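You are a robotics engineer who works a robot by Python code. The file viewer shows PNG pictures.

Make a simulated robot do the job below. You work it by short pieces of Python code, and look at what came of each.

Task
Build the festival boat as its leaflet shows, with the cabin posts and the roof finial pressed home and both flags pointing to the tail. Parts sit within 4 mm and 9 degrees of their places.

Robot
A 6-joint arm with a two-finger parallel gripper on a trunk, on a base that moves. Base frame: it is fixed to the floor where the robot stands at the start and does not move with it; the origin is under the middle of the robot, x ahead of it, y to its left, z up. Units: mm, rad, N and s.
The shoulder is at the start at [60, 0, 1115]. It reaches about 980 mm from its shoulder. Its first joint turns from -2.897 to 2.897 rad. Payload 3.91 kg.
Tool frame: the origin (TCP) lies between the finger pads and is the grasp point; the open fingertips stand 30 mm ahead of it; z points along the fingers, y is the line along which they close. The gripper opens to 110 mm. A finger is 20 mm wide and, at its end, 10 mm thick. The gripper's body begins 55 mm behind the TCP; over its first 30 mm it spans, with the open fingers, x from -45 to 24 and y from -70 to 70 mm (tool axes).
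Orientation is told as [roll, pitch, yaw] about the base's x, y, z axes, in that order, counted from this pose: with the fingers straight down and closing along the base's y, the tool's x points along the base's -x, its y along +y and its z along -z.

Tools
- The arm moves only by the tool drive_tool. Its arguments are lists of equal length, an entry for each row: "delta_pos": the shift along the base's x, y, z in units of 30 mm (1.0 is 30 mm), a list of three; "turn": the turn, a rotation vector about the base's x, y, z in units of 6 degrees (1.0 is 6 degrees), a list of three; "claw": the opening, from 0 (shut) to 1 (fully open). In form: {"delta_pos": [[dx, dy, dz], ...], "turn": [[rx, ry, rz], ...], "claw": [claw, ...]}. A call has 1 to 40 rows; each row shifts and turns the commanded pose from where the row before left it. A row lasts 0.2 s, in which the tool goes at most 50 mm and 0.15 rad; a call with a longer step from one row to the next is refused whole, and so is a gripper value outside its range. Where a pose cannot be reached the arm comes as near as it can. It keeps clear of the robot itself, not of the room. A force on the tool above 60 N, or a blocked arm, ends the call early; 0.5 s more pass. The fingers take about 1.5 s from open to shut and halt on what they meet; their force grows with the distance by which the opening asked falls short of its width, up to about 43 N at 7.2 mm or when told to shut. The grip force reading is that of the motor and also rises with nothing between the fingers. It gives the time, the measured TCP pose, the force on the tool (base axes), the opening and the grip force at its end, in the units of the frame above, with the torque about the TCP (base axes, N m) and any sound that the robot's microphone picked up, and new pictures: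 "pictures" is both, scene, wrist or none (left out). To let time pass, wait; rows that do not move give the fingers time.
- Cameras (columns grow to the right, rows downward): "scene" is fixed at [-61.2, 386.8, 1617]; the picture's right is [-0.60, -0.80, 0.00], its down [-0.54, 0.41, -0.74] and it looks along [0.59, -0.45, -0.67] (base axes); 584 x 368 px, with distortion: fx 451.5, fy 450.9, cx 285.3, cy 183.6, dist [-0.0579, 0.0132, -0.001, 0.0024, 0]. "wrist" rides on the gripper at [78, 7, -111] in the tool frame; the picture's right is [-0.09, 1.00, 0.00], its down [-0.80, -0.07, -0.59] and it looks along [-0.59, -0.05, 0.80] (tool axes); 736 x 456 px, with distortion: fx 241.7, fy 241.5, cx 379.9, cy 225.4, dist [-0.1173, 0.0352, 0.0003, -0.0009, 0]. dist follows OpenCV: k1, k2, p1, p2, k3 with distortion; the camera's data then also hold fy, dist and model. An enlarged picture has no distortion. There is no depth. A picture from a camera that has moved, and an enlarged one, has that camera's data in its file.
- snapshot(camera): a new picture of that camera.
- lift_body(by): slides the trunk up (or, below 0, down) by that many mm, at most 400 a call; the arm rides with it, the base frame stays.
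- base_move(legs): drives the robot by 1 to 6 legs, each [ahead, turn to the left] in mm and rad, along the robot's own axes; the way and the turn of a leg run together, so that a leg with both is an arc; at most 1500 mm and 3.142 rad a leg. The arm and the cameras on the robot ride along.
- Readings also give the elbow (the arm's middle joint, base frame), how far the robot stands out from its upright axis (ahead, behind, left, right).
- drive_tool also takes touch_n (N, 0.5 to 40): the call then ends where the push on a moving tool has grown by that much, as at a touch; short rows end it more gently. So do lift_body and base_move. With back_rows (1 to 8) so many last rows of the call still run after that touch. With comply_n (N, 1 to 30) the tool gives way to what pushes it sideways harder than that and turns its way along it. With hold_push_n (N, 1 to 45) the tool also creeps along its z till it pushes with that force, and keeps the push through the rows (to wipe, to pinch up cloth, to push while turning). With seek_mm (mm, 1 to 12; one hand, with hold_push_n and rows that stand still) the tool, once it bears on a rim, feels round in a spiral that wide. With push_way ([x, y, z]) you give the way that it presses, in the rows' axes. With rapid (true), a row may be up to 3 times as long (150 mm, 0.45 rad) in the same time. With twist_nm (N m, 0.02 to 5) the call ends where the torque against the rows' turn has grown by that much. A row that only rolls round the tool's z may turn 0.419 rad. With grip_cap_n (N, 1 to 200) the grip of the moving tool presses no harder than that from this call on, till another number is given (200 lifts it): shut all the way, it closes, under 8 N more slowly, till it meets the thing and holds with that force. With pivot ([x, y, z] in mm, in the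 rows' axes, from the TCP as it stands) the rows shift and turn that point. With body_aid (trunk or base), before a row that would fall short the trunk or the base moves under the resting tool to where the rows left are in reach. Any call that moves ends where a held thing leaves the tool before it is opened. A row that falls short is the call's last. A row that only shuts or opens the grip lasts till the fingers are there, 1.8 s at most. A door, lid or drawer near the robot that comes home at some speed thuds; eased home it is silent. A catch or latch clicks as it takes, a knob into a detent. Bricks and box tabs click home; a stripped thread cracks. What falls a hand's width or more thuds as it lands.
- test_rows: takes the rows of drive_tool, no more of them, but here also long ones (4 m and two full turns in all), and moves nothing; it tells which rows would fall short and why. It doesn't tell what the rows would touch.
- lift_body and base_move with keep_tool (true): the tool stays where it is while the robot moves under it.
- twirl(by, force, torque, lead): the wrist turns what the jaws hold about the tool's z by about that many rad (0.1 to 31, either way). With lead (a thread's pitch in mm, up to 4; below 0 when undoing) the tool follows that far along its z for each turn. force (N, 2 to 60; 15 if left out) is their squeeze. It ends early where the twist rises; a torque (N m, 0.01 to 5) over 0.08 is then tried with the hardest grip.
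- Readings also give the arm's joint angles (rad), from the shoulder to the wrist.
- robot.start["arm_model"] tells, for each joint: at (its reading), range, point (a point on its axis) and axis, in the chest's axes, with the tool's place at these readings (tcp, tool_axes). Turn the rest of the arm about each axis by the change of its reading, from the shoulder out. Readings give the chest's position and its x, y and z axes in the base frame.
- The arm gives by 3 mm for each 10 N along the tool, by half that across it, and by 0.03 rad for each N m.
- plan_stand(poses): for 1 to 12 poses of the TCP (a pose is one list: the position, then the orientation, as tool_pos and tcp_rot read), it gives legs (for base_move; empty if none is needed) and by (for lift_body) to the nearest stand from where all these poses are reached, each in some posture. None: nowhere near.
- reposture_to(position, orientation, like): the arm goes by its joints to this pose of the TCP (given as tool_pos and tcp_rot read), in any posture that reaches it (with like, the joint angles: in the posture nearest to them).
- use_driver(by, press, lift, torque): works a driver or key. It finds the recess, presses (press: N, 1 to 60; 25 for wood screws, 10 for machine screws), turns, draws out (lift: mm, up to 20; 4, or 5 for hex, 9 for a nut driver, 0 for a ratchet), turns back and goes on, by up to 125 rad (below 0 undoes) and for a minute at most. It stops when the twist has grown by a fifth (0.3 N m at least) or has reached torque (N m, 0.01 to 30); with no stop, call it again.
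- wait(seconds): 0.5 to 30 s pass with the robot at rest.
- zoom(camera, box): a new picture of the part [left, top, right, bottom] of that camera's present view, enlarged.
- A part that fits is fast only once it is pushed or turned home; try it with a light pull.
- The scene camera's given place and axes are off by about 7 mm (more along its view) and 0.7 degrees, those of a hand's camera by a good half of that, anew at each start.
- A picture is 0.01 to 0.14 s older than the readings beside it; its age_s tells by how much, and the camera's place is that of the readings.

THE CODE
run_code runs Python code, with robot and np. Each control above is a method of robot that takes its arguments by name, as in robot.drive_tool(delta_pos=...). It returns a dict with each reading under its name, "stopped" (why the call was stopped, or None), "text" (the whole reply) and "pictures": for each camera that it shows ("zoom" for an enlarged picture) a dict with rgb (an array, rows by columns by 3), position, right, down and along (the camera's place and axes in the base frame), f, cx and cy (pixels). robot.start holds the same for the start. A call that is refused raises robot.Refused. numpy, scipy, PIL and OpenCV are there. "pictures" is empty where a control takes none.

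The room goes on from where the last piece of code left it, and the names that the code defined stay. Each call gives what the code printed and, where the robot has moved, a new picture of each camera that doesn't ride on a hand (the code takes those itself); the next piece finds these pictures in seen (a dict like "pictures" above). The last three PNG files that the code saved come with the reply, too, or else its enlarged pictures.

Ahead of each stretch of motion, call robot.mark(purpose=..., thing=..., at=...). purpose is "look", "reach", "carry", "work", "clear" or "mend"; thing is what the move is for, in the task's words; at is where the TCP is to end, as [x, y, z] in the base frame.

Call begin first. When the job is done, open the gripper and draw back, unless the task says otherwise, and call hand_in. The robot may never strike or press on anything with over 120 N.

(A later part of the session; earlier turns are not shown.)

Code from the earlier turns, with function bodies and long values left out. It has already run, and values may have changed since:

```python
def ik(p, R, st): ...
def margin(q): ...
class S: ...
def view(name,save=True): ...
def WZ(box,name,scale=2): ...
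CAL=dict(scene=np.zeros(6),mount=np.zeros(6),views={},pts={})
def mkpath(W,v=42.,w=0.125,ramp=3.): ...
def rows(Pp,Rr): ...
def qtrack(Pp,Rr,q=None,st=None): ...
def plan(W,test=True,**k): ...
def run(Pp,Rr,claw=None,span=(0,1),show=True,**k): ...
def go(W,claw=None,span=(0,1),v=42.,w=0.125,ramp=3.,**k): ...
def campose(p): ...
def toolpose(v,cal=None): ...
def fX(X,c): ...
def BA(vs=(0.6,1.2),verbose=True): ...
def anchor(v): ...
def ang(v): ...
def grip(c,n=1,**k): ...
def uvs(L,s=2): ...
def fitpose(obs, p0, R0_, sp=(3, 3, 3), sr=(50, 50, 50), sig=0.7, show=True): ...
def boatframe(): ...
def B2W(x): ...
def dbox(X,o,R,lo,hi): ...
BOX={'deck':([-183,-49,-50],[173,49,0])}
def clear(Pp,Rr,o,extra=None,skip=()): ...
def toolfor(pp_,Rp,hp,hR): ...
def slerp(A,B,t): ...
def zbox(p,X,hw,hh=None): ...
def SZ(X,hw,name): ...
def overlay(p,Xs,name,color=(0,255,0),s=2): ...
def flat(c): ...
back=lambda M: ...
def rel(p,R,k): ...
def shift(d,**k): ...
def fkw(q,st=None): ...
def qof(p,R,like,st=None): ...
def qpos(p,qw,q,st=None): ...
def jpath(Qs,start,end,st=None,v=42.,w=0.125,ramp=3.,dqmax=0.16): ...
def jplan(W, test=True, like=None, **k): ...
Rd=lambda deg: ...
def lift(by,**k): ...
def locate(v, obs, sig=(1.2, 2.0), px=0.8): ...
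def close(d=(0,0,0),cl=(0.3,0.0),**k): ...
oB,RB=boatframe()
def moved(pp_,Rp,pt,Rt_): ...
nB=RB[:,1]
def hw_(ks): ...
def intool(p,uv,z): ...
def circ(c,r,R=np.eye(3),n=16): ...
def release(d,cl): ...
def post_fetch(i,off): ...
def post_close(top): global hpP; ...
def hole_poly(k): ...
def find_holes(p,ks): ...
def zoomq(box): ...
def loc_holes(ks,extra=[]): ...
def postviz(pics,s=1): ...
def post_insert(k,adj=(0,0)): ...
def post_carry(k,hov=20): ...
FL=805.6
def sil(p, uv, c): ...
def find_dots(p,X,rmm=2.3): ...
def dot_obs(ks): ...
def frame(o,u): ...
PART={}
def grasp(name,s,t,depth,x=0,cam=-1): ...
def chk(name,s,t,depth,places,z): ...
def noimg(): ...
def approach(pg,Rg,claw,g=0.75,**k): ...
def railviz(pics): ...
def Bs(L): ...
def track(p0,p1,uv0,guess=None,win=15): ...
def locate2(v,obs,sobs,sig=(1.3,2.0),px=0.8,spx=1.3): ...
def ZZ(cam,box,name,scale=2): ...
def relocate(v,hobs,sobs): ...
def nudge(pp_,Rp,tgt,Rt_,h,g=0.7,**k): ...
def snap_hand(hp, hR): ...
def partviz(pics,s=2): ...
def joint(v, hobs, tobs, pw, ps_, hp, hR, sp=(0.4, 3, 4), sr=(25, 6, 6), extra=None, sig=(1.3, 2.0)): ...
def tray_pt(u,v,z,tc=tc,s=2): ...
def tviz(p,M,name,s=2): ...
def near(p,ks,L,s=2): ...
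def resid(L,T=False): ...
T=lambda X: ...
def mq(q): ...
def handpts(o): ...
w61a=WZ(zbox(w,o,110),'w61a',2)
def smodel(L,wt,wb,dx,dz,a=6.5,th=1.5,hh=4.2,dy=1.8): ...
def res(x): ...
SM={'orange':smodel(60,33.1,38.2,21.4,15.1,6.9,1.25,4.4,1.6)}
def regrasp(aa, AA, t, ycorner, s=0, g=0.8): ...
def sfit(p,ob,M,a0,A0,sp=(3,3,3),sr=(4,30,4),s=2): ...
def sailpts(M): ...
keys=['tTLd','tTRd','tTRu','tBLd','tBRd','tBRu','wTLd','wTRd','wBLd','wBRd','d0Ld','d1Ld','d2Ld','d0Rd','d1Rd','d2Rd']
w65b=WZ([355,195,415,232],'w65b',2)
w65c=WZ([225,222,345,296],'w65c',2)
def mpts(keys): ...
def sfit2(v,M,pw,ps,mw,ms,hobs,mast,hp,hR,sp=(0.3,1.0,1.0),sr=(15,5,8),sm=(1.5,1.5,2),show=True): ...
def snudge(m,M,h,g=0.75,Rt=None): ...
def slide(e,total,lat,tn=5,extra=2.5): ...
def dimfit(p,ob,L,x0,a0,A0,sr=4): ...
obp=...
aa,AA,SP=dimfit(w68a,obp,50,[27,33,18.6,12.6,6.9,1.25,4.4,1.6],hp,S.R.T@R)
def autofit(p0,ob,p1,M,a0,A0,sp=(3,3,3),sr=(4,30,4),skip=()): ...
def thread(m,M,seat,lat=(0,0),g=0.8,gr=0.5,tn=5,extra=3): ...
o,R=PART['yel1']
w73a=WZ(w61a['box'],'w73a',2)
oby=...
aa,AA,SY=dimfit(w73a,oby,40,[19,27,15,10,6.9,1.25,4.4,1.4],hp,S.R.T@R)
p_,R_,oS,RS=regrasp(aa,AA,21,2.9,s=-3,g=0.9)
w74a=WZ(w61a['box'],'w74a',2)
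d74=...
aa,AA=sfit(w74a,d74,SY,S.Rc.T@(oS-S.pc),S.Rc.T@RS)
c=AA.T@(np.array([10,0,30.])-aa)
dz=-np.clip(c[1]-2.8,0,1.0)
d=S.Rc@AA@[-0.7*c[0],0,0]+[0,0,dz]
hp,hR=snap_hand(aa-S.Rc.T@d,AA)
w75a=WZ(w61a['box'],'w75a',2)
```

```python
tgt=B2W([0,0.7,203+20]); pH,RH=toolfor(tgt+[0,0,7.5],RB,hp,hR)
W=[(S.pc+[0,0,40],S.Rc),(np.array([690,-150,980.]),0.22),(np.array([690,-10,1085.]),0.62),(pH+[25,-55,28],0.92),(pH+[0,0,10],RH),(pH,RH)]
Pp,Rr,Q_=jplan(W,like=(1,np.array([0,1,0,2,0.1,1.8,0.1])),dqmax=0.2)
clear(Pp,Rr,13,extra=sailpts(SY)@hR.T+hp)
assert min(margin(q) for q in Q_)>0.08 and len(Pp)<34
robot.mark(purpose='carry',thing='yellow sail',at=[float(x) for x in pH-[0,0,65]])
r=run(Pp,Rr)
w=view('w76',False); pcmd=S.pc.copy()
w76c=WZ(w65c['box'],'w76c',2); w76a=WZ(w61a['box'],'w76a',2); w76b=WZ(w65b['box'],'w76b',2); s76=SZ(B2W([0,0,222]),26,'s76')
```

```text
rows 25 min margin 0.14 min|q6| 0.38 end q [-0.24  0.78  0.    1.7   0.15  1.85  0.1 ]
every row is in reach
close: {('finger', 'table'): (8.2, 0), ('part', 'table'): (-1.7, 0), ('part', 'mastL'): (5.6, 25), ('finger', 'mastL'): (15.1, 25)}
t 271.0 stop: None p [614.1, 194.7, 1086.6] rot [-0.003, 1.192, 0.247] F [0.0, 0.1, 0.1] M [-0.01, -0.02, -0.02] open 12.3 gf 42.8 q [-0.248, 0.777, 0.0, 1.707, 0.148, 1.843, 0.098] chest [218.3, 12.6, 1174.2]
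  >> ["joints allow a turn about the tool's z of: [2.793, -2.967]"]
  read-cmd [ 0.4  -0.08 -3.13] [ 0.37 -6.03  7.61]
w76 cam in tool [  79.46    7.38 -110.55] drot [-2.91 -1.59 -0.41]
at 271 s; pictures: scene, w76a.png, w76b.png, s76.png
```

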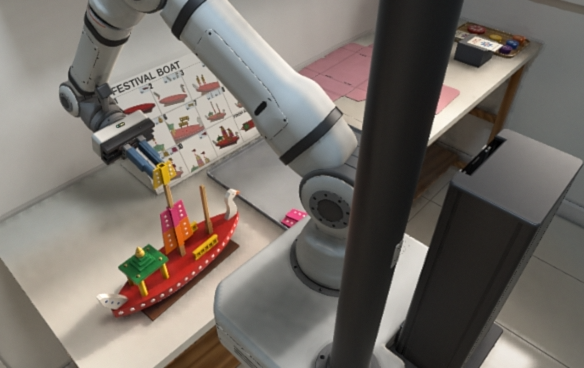

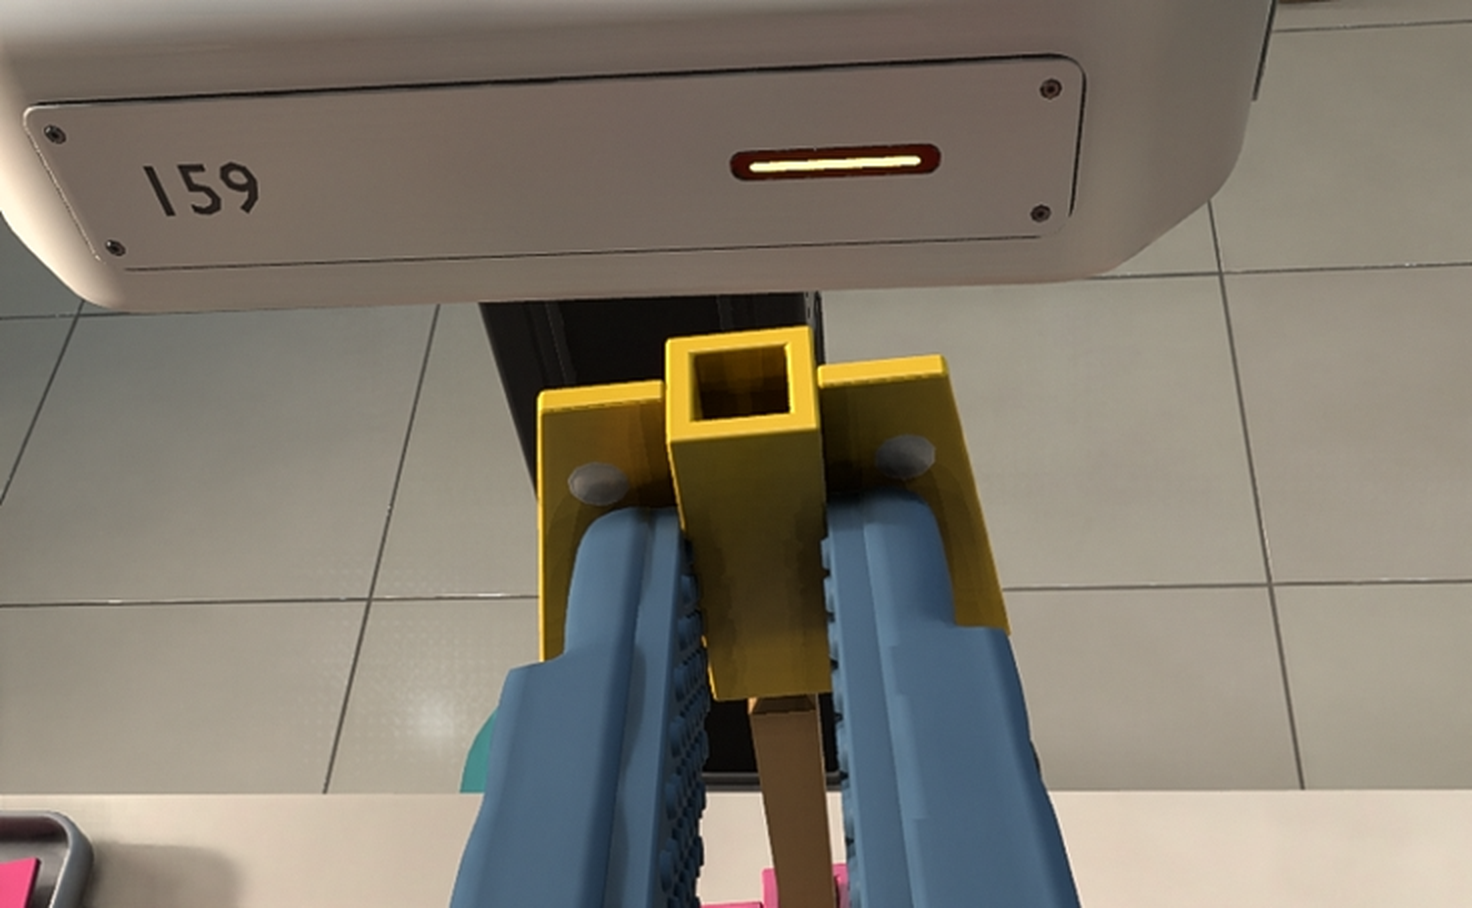

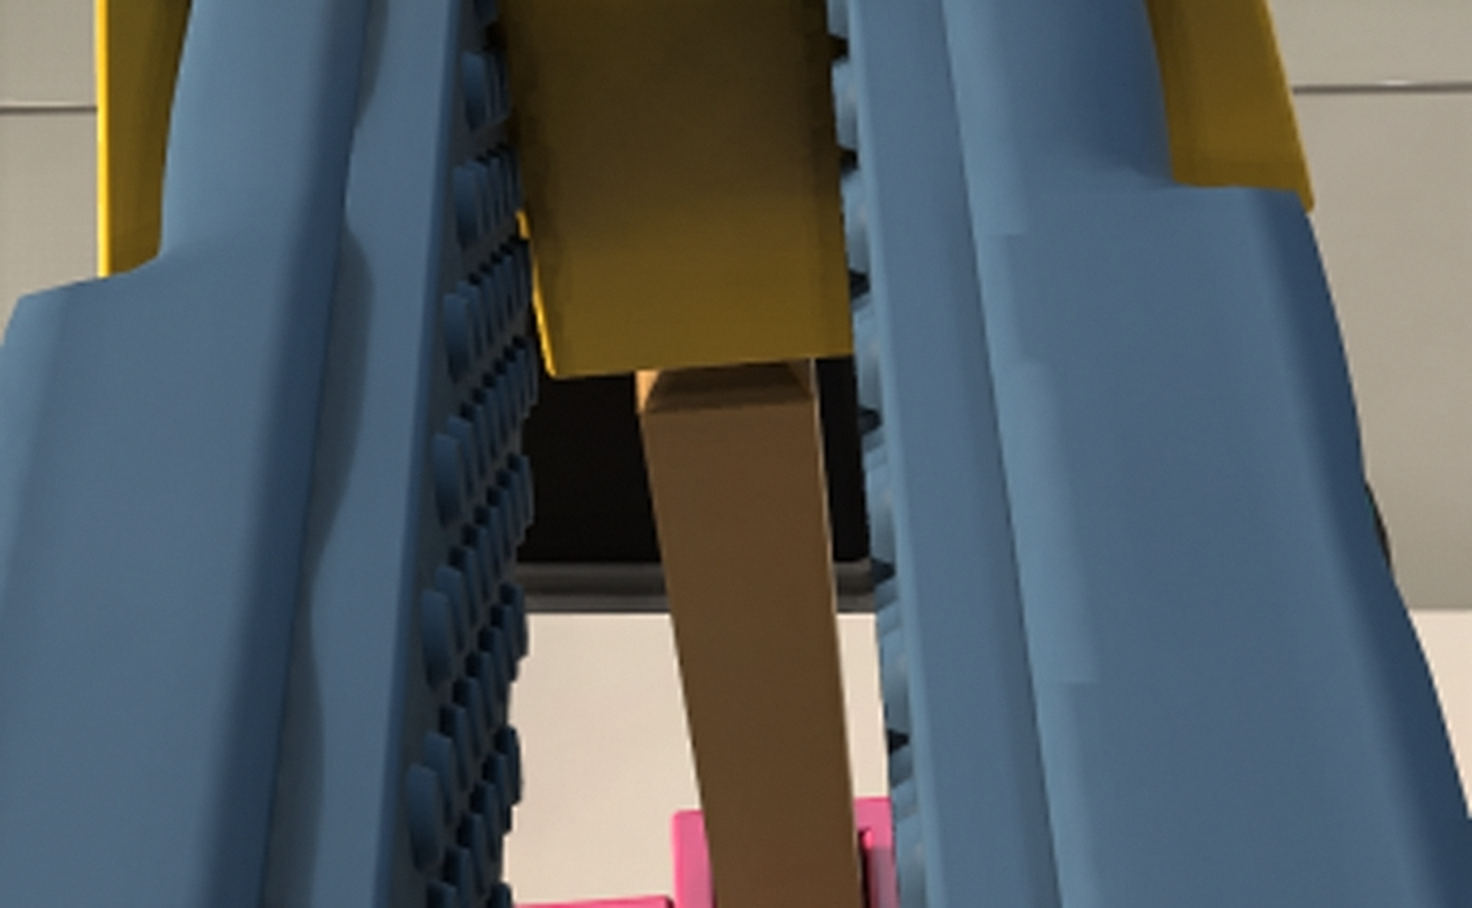

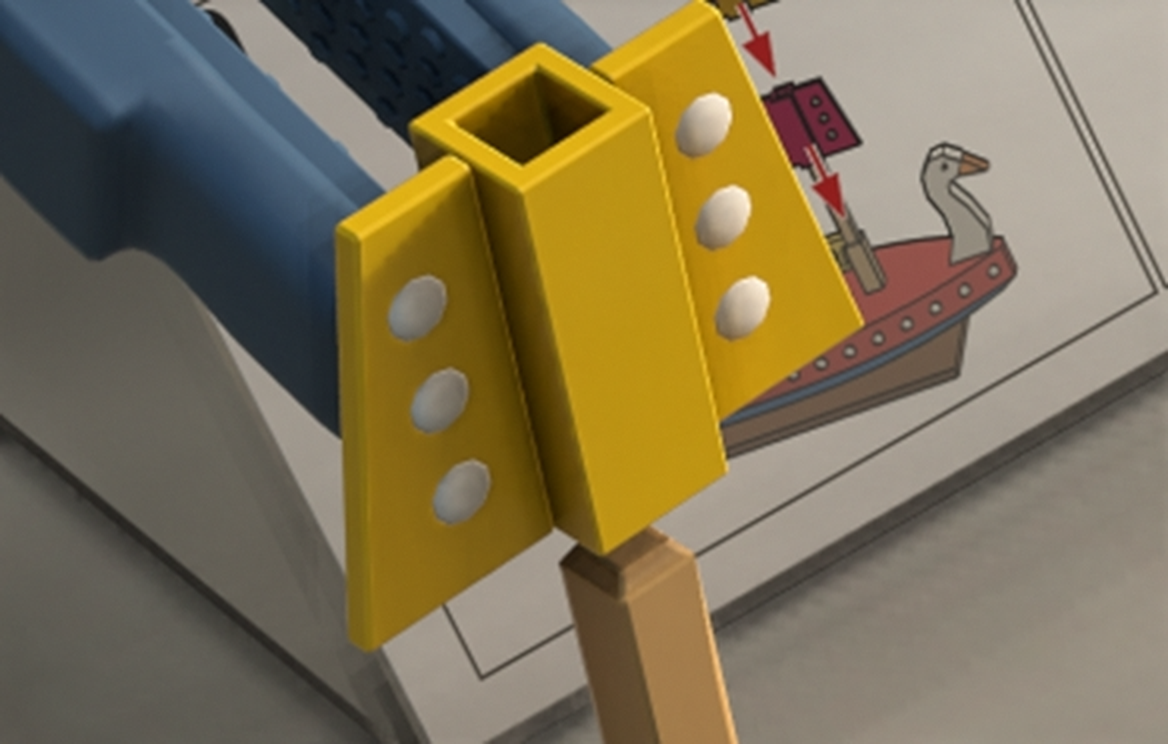

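```python
def kdots(p,ks):
    X=[];U=[]
    for k in ks:
        u=find_dots(p,CAL['pts'][k],rmm=3.0)
        if u is not None: X.append(CAL['pts'][k]);U.append(u)
    print(len(X),'dots'); return [(p,np.array(X),np.array(U))] if X else []
hobs=kdots(w76c,['k%d'%i for i in range(1,7)])
hp1,hR1=hp.copy(),hR.copy()
pw=[(w76a,dict(tTLu=(668,442),tTRu=(818,430),tTLd=(666,340),tTRd=(811,326),wTLu=(538,411),wTLd=(539,393),wTRu=(947,373),wTRd=(944,354),hTLd=(691,352),hTRd=(789,343),hTRu=(791,413),hTLu=(695,422),d0Lu=(598,484),d0Ru=(905,456))),(w76b,dict(tBLu=(553,378),wBRu=(1314,210)))]
ps=[(s76,dict(tTLd=(651,110),tTRd=(522,194),tTRu=(410,126),tTLu=(540,42),tBLd=(728,471),tBRd=(602,558),jBRd=(554,528),wTRd=(356,238),wBLd=(864,323),wBRd=(372,652),d0Ld=(704,125),d1Ld=(723,217),d2Ld=(742,308),d0Rd=(417,308),d1Rd=(439,400),d2Rd=(461,492)))]
mw=[(w76b,{'++':(640,414),'-+':(818,401)})]; ms=[(s76,{'--':(626,602),'+-':(695,557),'-+':(560,564)})]
hp,hR,m=sfit2('w76',SY,pw,ps,mw,ms,hobs,'L',hp1,hR1,sr=(8,5,8),sm=(1,1,.4)); print(S.pc-pcmd); noimg()
```

```text
6 dots
view [-1.04  1.03 -0.56 -0.45 -1.47 -3.19] hand [-0.09  0.01 -0.01 12.27  0.36  7.93] mast [ -0.06   0.56 200.47]
   [0.3, -0.1, 1.3, -2.5, 0.7, -0.1, -0.9, -0.3, 0.6, 0.2, 0.5, -0.0, -0.2, -1.3, -0.1, -0.4, 0.9, 2.3, -2.5, 2.0, 0.7, -1.4, -1.3, -1.0, 0.7, -0.2, -0.3, -1.0]
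   [-1.1, 1.9, 0.5, 0.6]
   [1.5, -2.7, -2.0, -2.0, -2.3, -3.2, 0.3, -2.6, 1.2, 1.7, -0.3, 0.3, 2.6, 1.5, -1.4, 1.0, 2.1, 0.2, -6.2, 4.7, 0.4, -2.1, 0.7, -0.5, 0.6, 0.7, 0.2, -0.5, 0.3, 1.7, 0.0, 2.3]
   [2.6, 0.1, -3.2, -0.1]
   [-2.8, 1.3, 0.4, -1.5, 1.3, 0.3]
   [-0.2, -0.2, 0.0, -0.7, 0.5, -0.1, 0.0, -0.4, 0.0, -0.6, 0.3, -0.6]
mouth rel. mast top [0.49 0.67 8.22] tilt deg [0.88 0.   0.61] true-read [-0.11 -0.28  1.42]
[ 0.29 -0.36 -1.71]
at 271 s; pictures: n.png
```

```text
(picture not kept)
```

```python
r=thread(m,SY,145,lat=(0,-0.1),gr=0.4,g=0.7)
s77=SZ(B2W([0,0,150]),45,'s77'); overlay(s77,[Bs([SY[k]+[0,0,165] for k in keys])],'s77')
```

```text
t 275.9 stop: stopped in row 15: the force on the tool changed by as much as was asked; the commanded pose now lies on the row's line, as far along as the tool got p [612.6, 193.7, 1022.6] rot [0.013, 1.198, 0.262] F [0.0, -0.2, 1.7] M [-0.08, 0.06, 0.03] open 12.3 gf 43.1 q [-0.246, 0.902, 0.0, 1.686, 0.147, 1.745, 0.077] chest [218.0, 12.3, 1174.2]
["joints allow a turn about the tool's z of: [2.793, -2.967]", "stopped in row 15: the force on the tool changed by as much as was asked; the commanded pose now lies on the row's line, as far along as the tool got"] went [  0.61  -1.7  -64.  ] of 63.68091604591339 rows 15
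at 276 s; pictures: scene, s77.png
```

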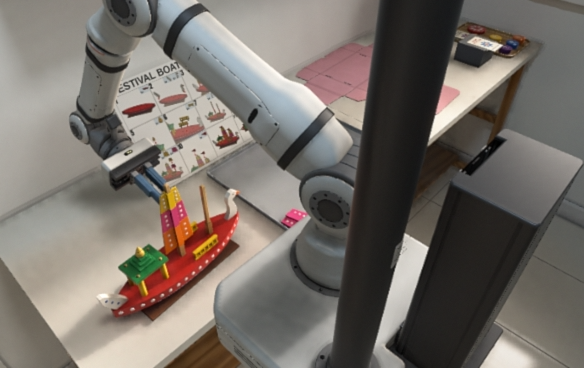

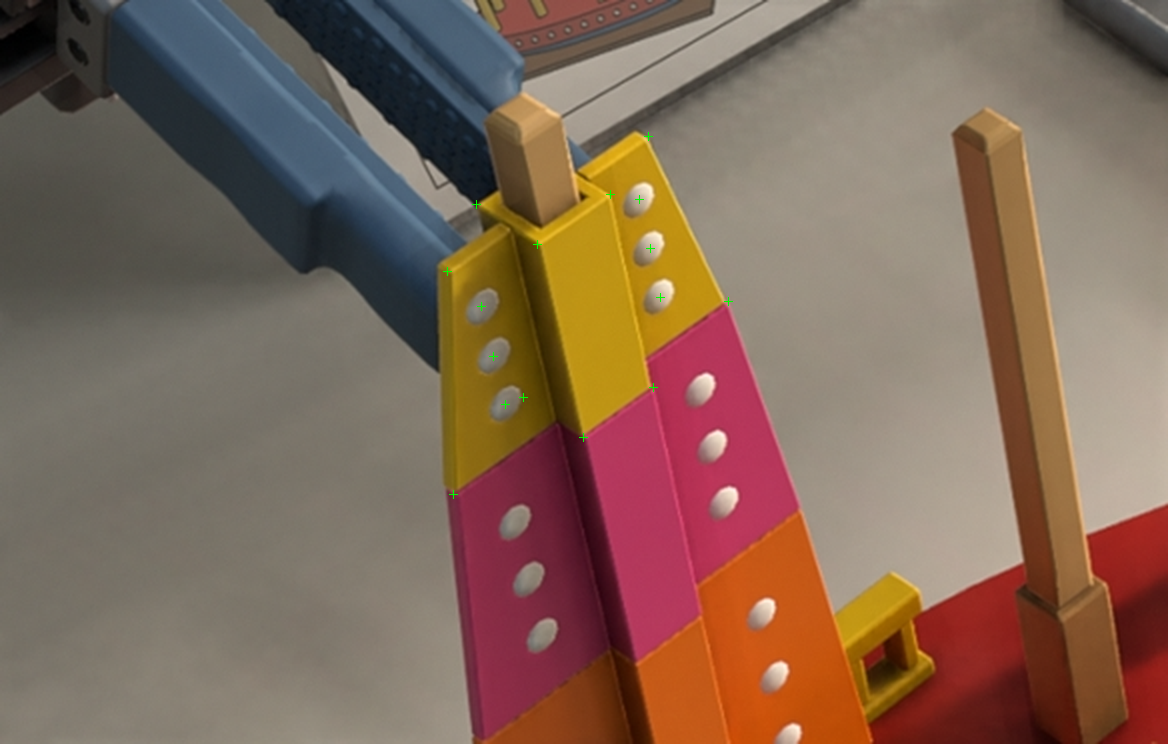

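```python
BOX['yelL']=([-28,-2,145],[28,2,185]); BOX['yelLT']=([-7,-7,145],[7,7,185])
pg,Rg=grasp('pink1',-4,22,FL+9); DZ=100
p0=S.pc.copy(); bk=p0+36*nB+[0,0,10]
W=[(bk,S.Rc),(np.array([680,30,1025.]),0.3),(np.array([610,-85,990.]),0.75),(pg+[0,0,13+DZ],Rg)]
Pp,Rr,Q_=jplan(W,like=(1,np.array([0,1,0,2,-0.4,.5,2.9])),dqmax=0.2)
clear(Pp,Rr,20); clear([pg+[0,0,z] for z in (0,30,60,90)],[Rg]*4,20)
print(np.round(Pp[::2]));print(Q_[::3])
st=S.st[:3]+(S.st[3]-DZ,); o,R=PART['pink1']
print([ (q,mq(q)) for q in ik(pg,Rg,st)]); q=ik(*toolfor(B2W([83,0,143+25+8]),RB,Rg.T@(o-pg),Rg.T@R),st)[0]; print(q,mq(q))
```

```text
rows 29 min margin 0.11 min|q6| 0.59 end q [ 0.42  0.53  0.    2.38 -0.41  0.59  2.9 ]
every row is in reach
close: {('finger', 'mastL'): (2.9, 0), ('finger', 'pinkL'): (11.2, 0), ('finger', 'pinkLT'): (9.2, 0), ('finger', 'yelL'): (-0.0, 0), ('finger', 'yelLT'): (1.9, 0)}
close: {('finger', 'table'): (8.6, 0)}
[[ 612.  193. 1024.]
 [ 638.  201. 1031.]
 [ 660.  167. 1033.]
 [ 671.  127. 1031.]
 [ 678.   89. 1029.]
 [ 681.   52. 1027.]
 [ 679.   21. 1024.]
 [ 672.   -6. 1019.]
 [ 662.  -30. 1015.]
 [ 649.  -51. 1009.]
 [ 632.  -69. 1002.]
 [ 613.  -83.  992.]
 [ 593.  -93.  980.]
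 [ 570.  -99.  969.]
 [ 552.  -99.  960.]]
[[-0.24  0.9   0.    1.68  0.15  1.75  0.08]
 [-0.2   0.93  0.    1.56  0.13  1.83  0.14]
 [-0.07  0.87  0.    1.62  0.07  1.7   0.41]
 [ 0.05  0.81  0.    1.68  0.02  1.58  0.69]
 [ 0.14  0.75  0.    1.76 -0.04  1.44  0.99]
 [ 0.21  0.69  0.    1.85 -0.1   1.3   1.31]
 [ 0.27  0.63  0.    1.96 -0.16  1.14  1.66]
 [ 0.32  0.59  0.    2.09 -0.24  0.98  2.02]
 [ 0.37  0.55  0.    2.22 -0.31  0.81  2.41]
 [ 0.41  0.53  0.    2.35 -0.39  0.63  2.8 ]]
[(array([ 0.42,  0.57,  0.  ,  2.37, -0.43,  0.56,  2.92]), '0.08(j7)'), (array([ 0.42,  0.57,  0.  ,  2.37,  2.71, -0.56, -0.22]), '0.15(j5)')]
[-0.09  0.68  0.    1.73  0.01  1.92  0.01] 0.09(j6)
at 276 s; pictures: scene
```

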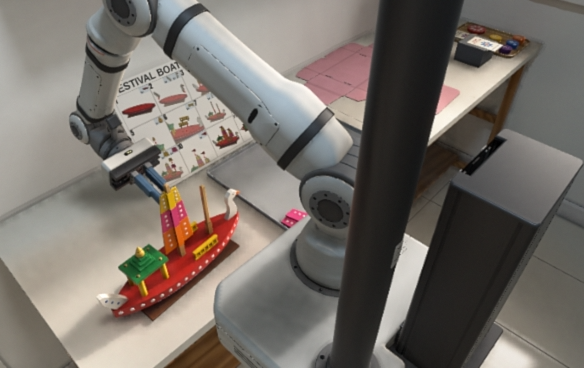

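```python
robot.mark(purpose='clear',thing='yellow sail',at=[float(x) for x in S.p])
grip(0.18)
robot.mark(purpose='reach',thing='pink sail',at=[float(x) for x in pg])
r=run(Pp,Rr)
if not r['stopped']: r=lift(-DZ)
w=view('w78',False); o,R=PART['pink1']
w78a=WZ(w61a['box'],'w78a',2)
hp,hR=S.Rc.T@(o-S.pc),S.Rc.T@R; tviz(w78a,[SP[k] for k in obp],'w78a'); print(S.p-S.pc)
```

```text
t 276.5 stop: None p [612.8, 193.8, 1022.3] rot [0.013, 1.198, 0.26] F [-0.6, 1.2, 0.0] M [-0.02, 0.01, 0.01] open 19.8 gf 0.1 q [-0.246, 0.904, 0.0, 1.686, 0.147, 1.747, 0.077] chest [218.0, 12.4, 1174.2]
  >> ['mean force: [-0.02, 0.52, 0.82]', "joints allow a turn about the tool's z of: [2.793, -2.967]"]
t 282.8 stop: None p [550.1, -97.8, 959.1] rot [0.002, -0.389, -2.786] F [1.0, 0.4, 0.9] M [0.03, -0.04, -0.01] open 19.8 gf 0.1 q [0.415, 0.531, 0.0, 2.381, -0.405, 0.588, 2.906] chest [218.1, 12.4, 1174.2]
  >> ["joints allow a turn about the tool's z of: [0.0, -5.934]"]
  read-cmd [-0.23  0.57 -0.06] [-3.5   4.06 -4.78]
t 284.6 stop: None p [550.7, -98.1, 858.8] rot [0.0, -0.389, -2.786] F [0.7, -0.4, 0.4] M [0.01, -0.02, 0.03] open 19.8 gf 0.1 q [0.415, 0.531, 0.0, 2.381, -0.403, 0.588, 2.904] chest [219.6, 11.7, 1075.2]
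w78 cam in tool [  77.3     5.95 -111.88] drot [-3.91 -0.96 -2.13]
[[656, 289], [806, 275], [656, 192], [798, 178], [715, 626], [831, 616], [444, 268], [446, 251], [1020, 213], [1017, 196], [502, 607], [1045, 561], [681, 206], [775, 197], [779, 260], [682, 269], [557, 362], [580, 451], [600, 529], [928, 327], [927, 420], [926, 501]]
[ 0.37  0.27 -0.36]
at 285 s; pictures: scene, w78a.png
```

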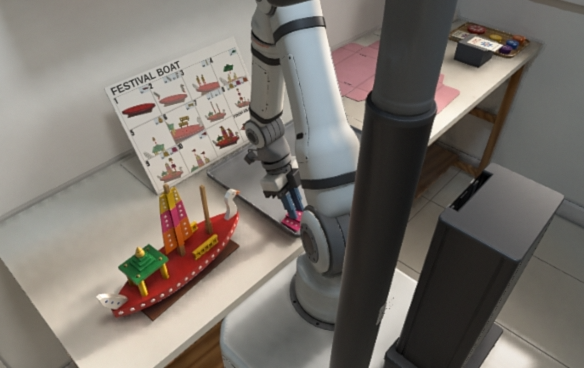

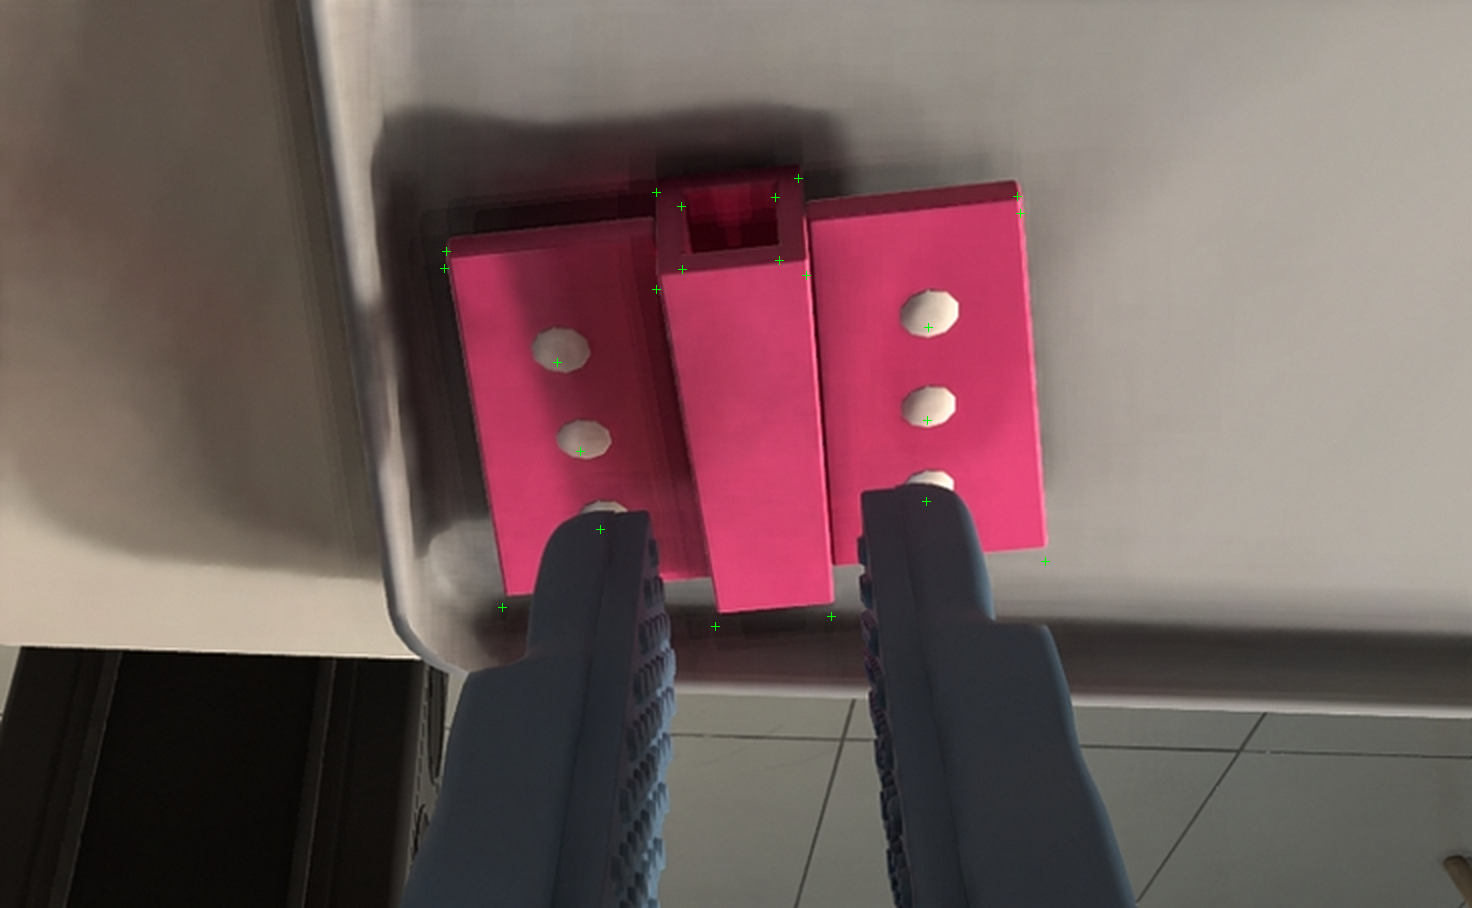

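```python
d78=dict(tTLu=(661,275),tTRu=(808,260),tTLd=(657,181),tTRd=(801,166),tBLu=(718,613),tBRu=(833,602),wTLu=(448,258),wTLd=(450,239),wTRu=(1021,198),wTRd=(1017,181),wBLu=(506,596),wBRu=(1046,546),d0Lu=(561,350),d1Lu=(584,439),d0Ru=(930,313),d1Ru=(928,406))
aa,AA=sfit(w78a,d78,SP,hp,S.R.T@R); print(S.p+S.R@aa)
p_,R_,oS,RS=regrasp(aa,AA,22,2.9,s=-4,g=0.9)
r=go([(p_,R_)],v=5,ramp=1.5,touch_n=2.5)
w=view('w79',False); w79a=WZ(w61a['box'],'w79a',2)
hp,hR=S.Rc.T@(oS-S.pc),S.Rc.T@RS
tviz(w79a,[SP[k] for k in d78],'w79a')
```

```text
fit d [-0.35 -1.89  0.01  0.83 -2.69  4.63] sd [0.05 0.21 0.19 2.64 1.96 2.7 ] res px [-1.9  0.9  0.4  0.9  1.  -1.1 -1.  -0.9  0.4 -0.1  0.3  0.8  0.5 -1.4  0.1  0.9 -0.5  0.   0.1  0.5 -0.1 -1.   0.4  0.5  0.1 -0.3 -0.1 -0.2 -0.3  0.3  0.8
 -0.1]
[ 543.82 -101.02  809.88]
move [  0.13  -0.3  -14.51] rot [-0.    0.    2.85]
t 286.3 stop: stopped in row 5: the force on the tool changed by as much as was asked; the commanded pose now lies on the row's line, as far along as the tool got p [551.0, -97.3, 843.7] rot [0.002, -0.389, -2.786] F [-0.6, -0.1, 1.2] M [0.03, 0.02, 0.01] open 19.8 gf 0.0 q [0.415, 0.572, 0.0, 2.375, -0.428, 0.555, 2.932] chest [219.5, 11.7, 1075.2]
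  >> ["joints allow a turn about the tool's z of: [0.0, -5.934]", "stopped in row 5: the force on the tool changed by as much as was asked; the commanded pose now lies on the row's line, as far along as the tool got"]
w79 cam in tool [  76.65    7.8  -112.14] drot [-2.76 -1.28 -0.88]
[[668, 403], [826, 387], [666, 295], [816, 279], [730, 721], [849, 711], [446, 380], [448, 361], [1049, 317], [1045, 299], [509, 701], [1071, 650], [565, 468], [589, 553], [952, 430], [950, 518]]
at 286 s; pictures: scene, w79a.png
```

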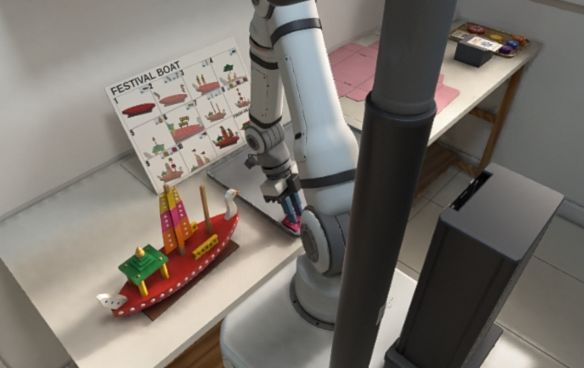

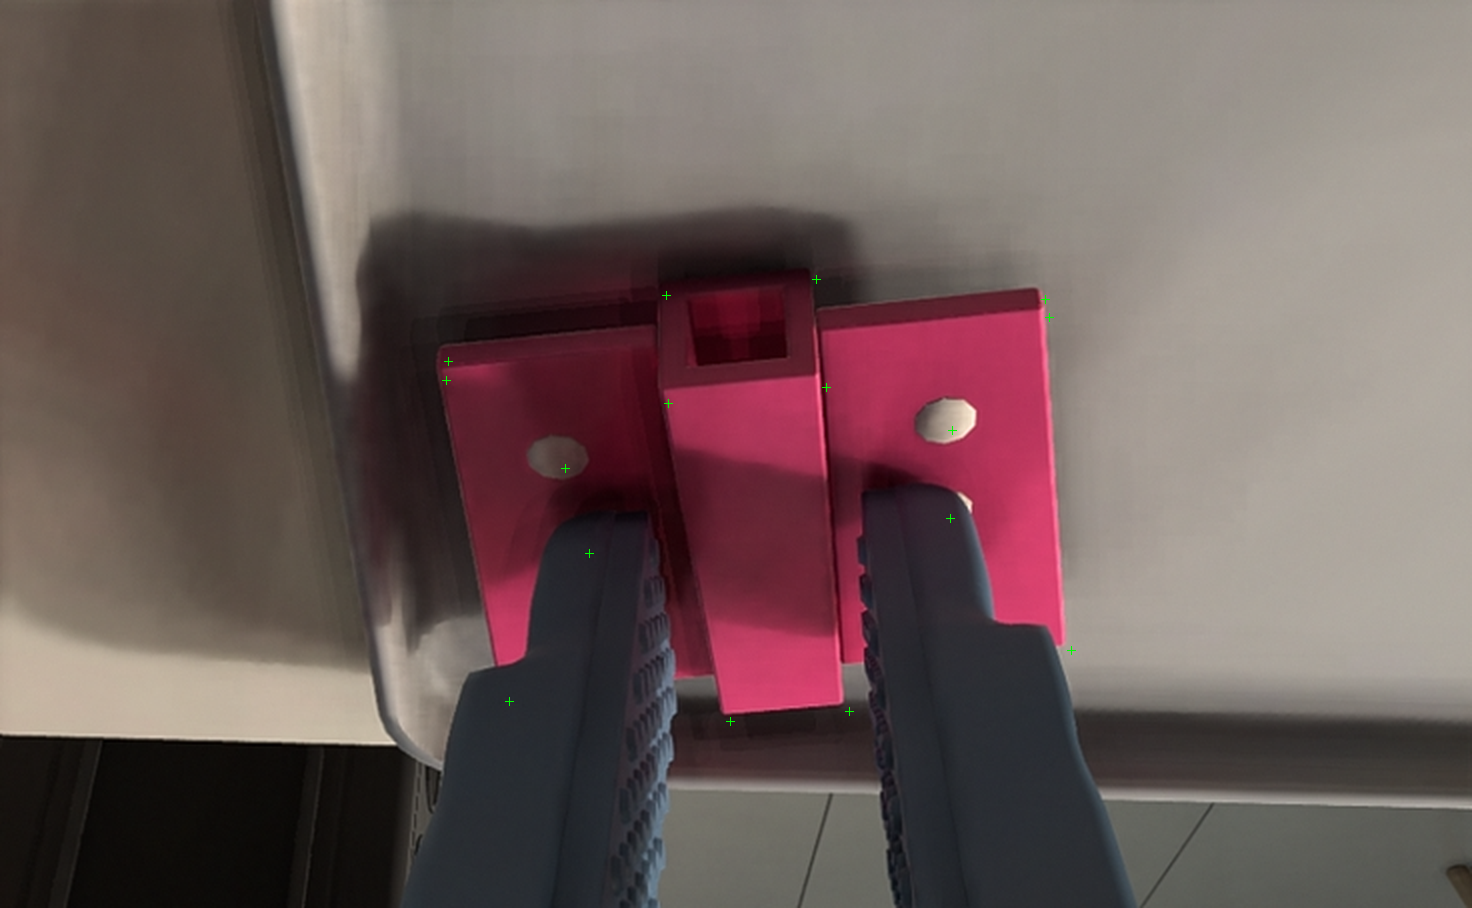

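```python
d79=dict(tTLu=(662,390),tTRu=(819,375),tBLu=(722,714),tBRu=(843,704),wTLu=(439,368),wTLd=(440,348),wTRu=(1044,306),wTRd=(1040,288),wBRu=(1064,644),d0Lu=(558,457),d0Ru=(946,420))
aa,AA=sfit(w79a,d79,SP,hp,hR); c=AA.T@(np.array([10,0,30.])-aa); print(c)
d=S.Rc@AA@[-0.7*c[0],0.25,0]
r=close(d,(0.17,0.0))
hp,hR=snap_hand(aa-S.Rc.T@d,AA)
w=view('w80',False); w80a=WZ(w61a['box'],'w80a',2); tviz(w80a,[SP[k] for k in d78],'w80a')
tgt=B2W([83,0.3,143+25]); pH,RH=toolfor(tgt+[0,0,6.5],RB,hp,hR)
W=[(S.pc+[0,0,40],S.Rc),(np.array([600,-95,960.]),0.22),(np.array([665,-10,1040.]),0.6),(pH+[25,-35,28],0.92),(pH+[0,0,10],RH),(pH,RH)]
Pp,Rr,Q_=jplan(W,like=(1,np.array([0,1,0,2,0.1,1.8,0.1])),dqmax=0.2)
clear(Pp,Rr,13,extra=sailpts(SP)@hR.T+hp); print(np.round(Pp[::2]));print(Q_[::3])
```

```text
fit d [ 0.59 -0.51  0.91  1.95 -5.83  0.92] sd [0.05 0.2  0.21 2.66 2.24 2.81] res px [-0.4  0.6  0.7  0.1  0.5 -0.  -0.6 -0.4 -0.5 -1.1  0.2  0.3 -0.3  0.7 -0.1  0.1  0.6 -0.5 -0.3  0.2  0.2 -0.1]
[0.49 2.43 5.19]
t 287.2 stop: None p [550.2, -97.6, 844.3] rot [0.002, -0.389, -2.786] F [-0.1, -0.5, 0.5] M [-0.01, 0.02, 0.01] open 12.5 gf 43.3 q [0.415, 0.571, 0.0, 2.375, -0.426, 0.557, 2.93] chest [219.5, 11.7, 1075.2]
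w80 cam in tool [  77.69    7.27 -112.67] drot [-2.86  0.56 -0.08]
[[656, 389], [814, 374], [656, 281], [805, 267], [717, 712], [837, 703], [434, 363], [436, 345], [1038, 307], [1035, 289], [496, 690], [1060, 644], [553, 454], [577, 541], [941, 420], [939, 509]]
rows 30 min margin 0.06 min|q6| 0.55 end q [-0.1   0.68  0.    1.73  0.01  1.91  0.01]
every row is in reach
close: {('finger', 'table'): (6.4, 0), ('part', 'table'): (-3.3, 0), ('part', 'mastS'): (4.6, 30), ('part', 'pinkL'): (16.6, 30), ('part', 'yelL'): (21.9, 29), ('finger', 'mastS'): (16.9, 30)}
[[ 551.  -98.  844.]
 [ 552.  -98.  872.]
 [ 565.  -98.  920.]
 [ 591.  -98.  949.]
 [ 608.  -90.  970.]
 [ 626.  -76.  989.]
 [ 643.  -57. 1007.]
 [ 657.  -36. 1023.]
 [ 664.  -14. 1037.]
 [ 668.    6. 1050.]
 [ 671.   25. 1059.]
 [ 671.   44. 1063.]
 [ 666.   65. 1063.]
 [ 653.   86. 1058.]
 [ 637.  110. 1049.]
 [ 633.  114. 1032.]]
[[ 0.41  0.58  0.    2.37 -0.43  0.55  2.94]
 [ 0.41  0.43  0.    2.37 -0.35  0.71  2.77]
 [ 0.38  0.35  0.    2.25 -0.3   0.88  2.36]
 [ 0.33  0.35  0.    2.14 -0.25  1.05  1.98]
 [ 0.26  0.37  0.    2.03 -0.21  1.2   1.63]
 [ 0.19  0.39  0.    1.93 -0.16  1.35  1.3 ]
 [ 0.13  0.43  0.    1.84 -0.12  1.49  0.98]
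 [ 0.08  0.48  0.    1.77 -0.08  1.64  0.66]
 [ 0.02  0.54  0.    1.72 -0.04  1.77  0.36]
 [-0.06  0.62  0.    1.72 -0.    1.88  0.1 ]
 [-0.1   0.68  0.    1.73  0.01  1.91  0.01]]
at 287 s; pictures: scene, w80a.png
```

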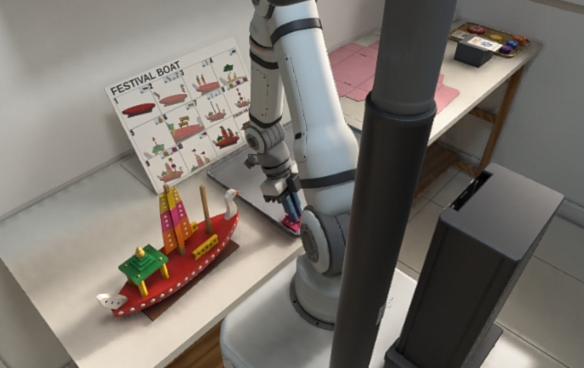

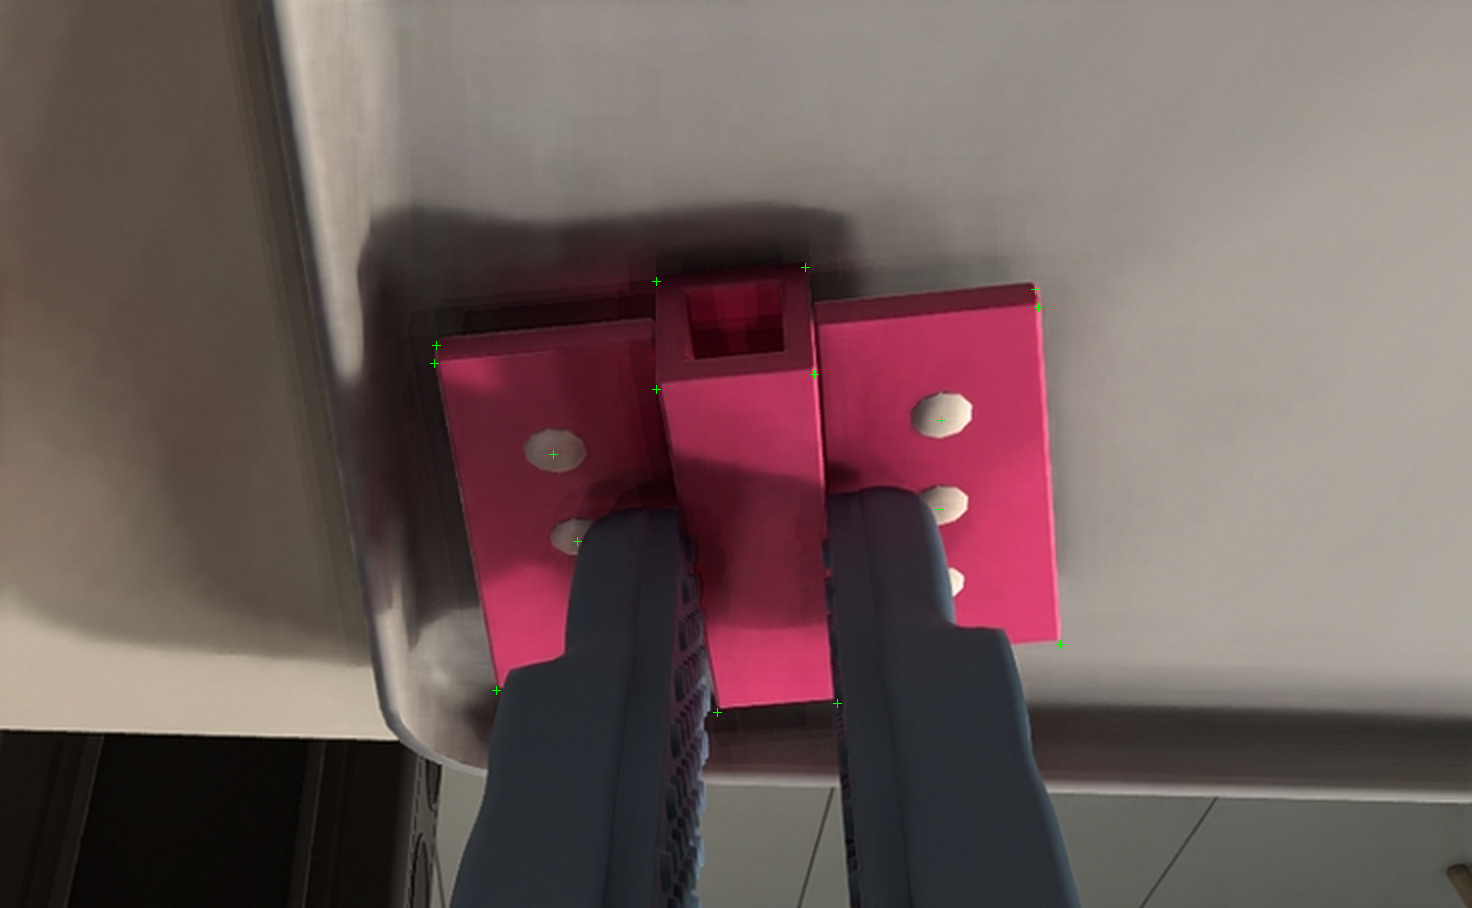

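```python
robot.mark(purpose='carry',thing='pink sail',at=[float(x) for x in pH-[0,0,114]])
r=run(Pp,Rr)
w=view('w81',False); pcmd=S.pc.copy()
w81a=WZ(w61a['box'],'w81a',2); w81b=WZ(w65b['box'],'w81b',2); s81=SZ(B2W([83,0,166]),26,'s81')
```

```text
t 293.6 stop: None p [632.9, 113.6, 1032.2] rot [0.012, 1.181, 0.257] F [0.0, 0.9, 0.0] M [0.01, -0.01, -0.01] open 12.5 gf 43.2 q [-0.096, 0.679, 0.0, 1.733, 0.009, 1.911, 0.002] chest [219.5, 11.8, 1075.2]
  >> ["joints allow a turn about the tool's z of: [2.967, -2.967]"]
  read-cmd [-0.17 -0.47  0.09] [4.08 2.5  3.72]
w81 cam in tool [  79.18    8.12 -112.17] drot [-2.45 -2.84 -1.13]
at 294 s; pictures: scene, w81a.png, w81b.png, s81.png
```

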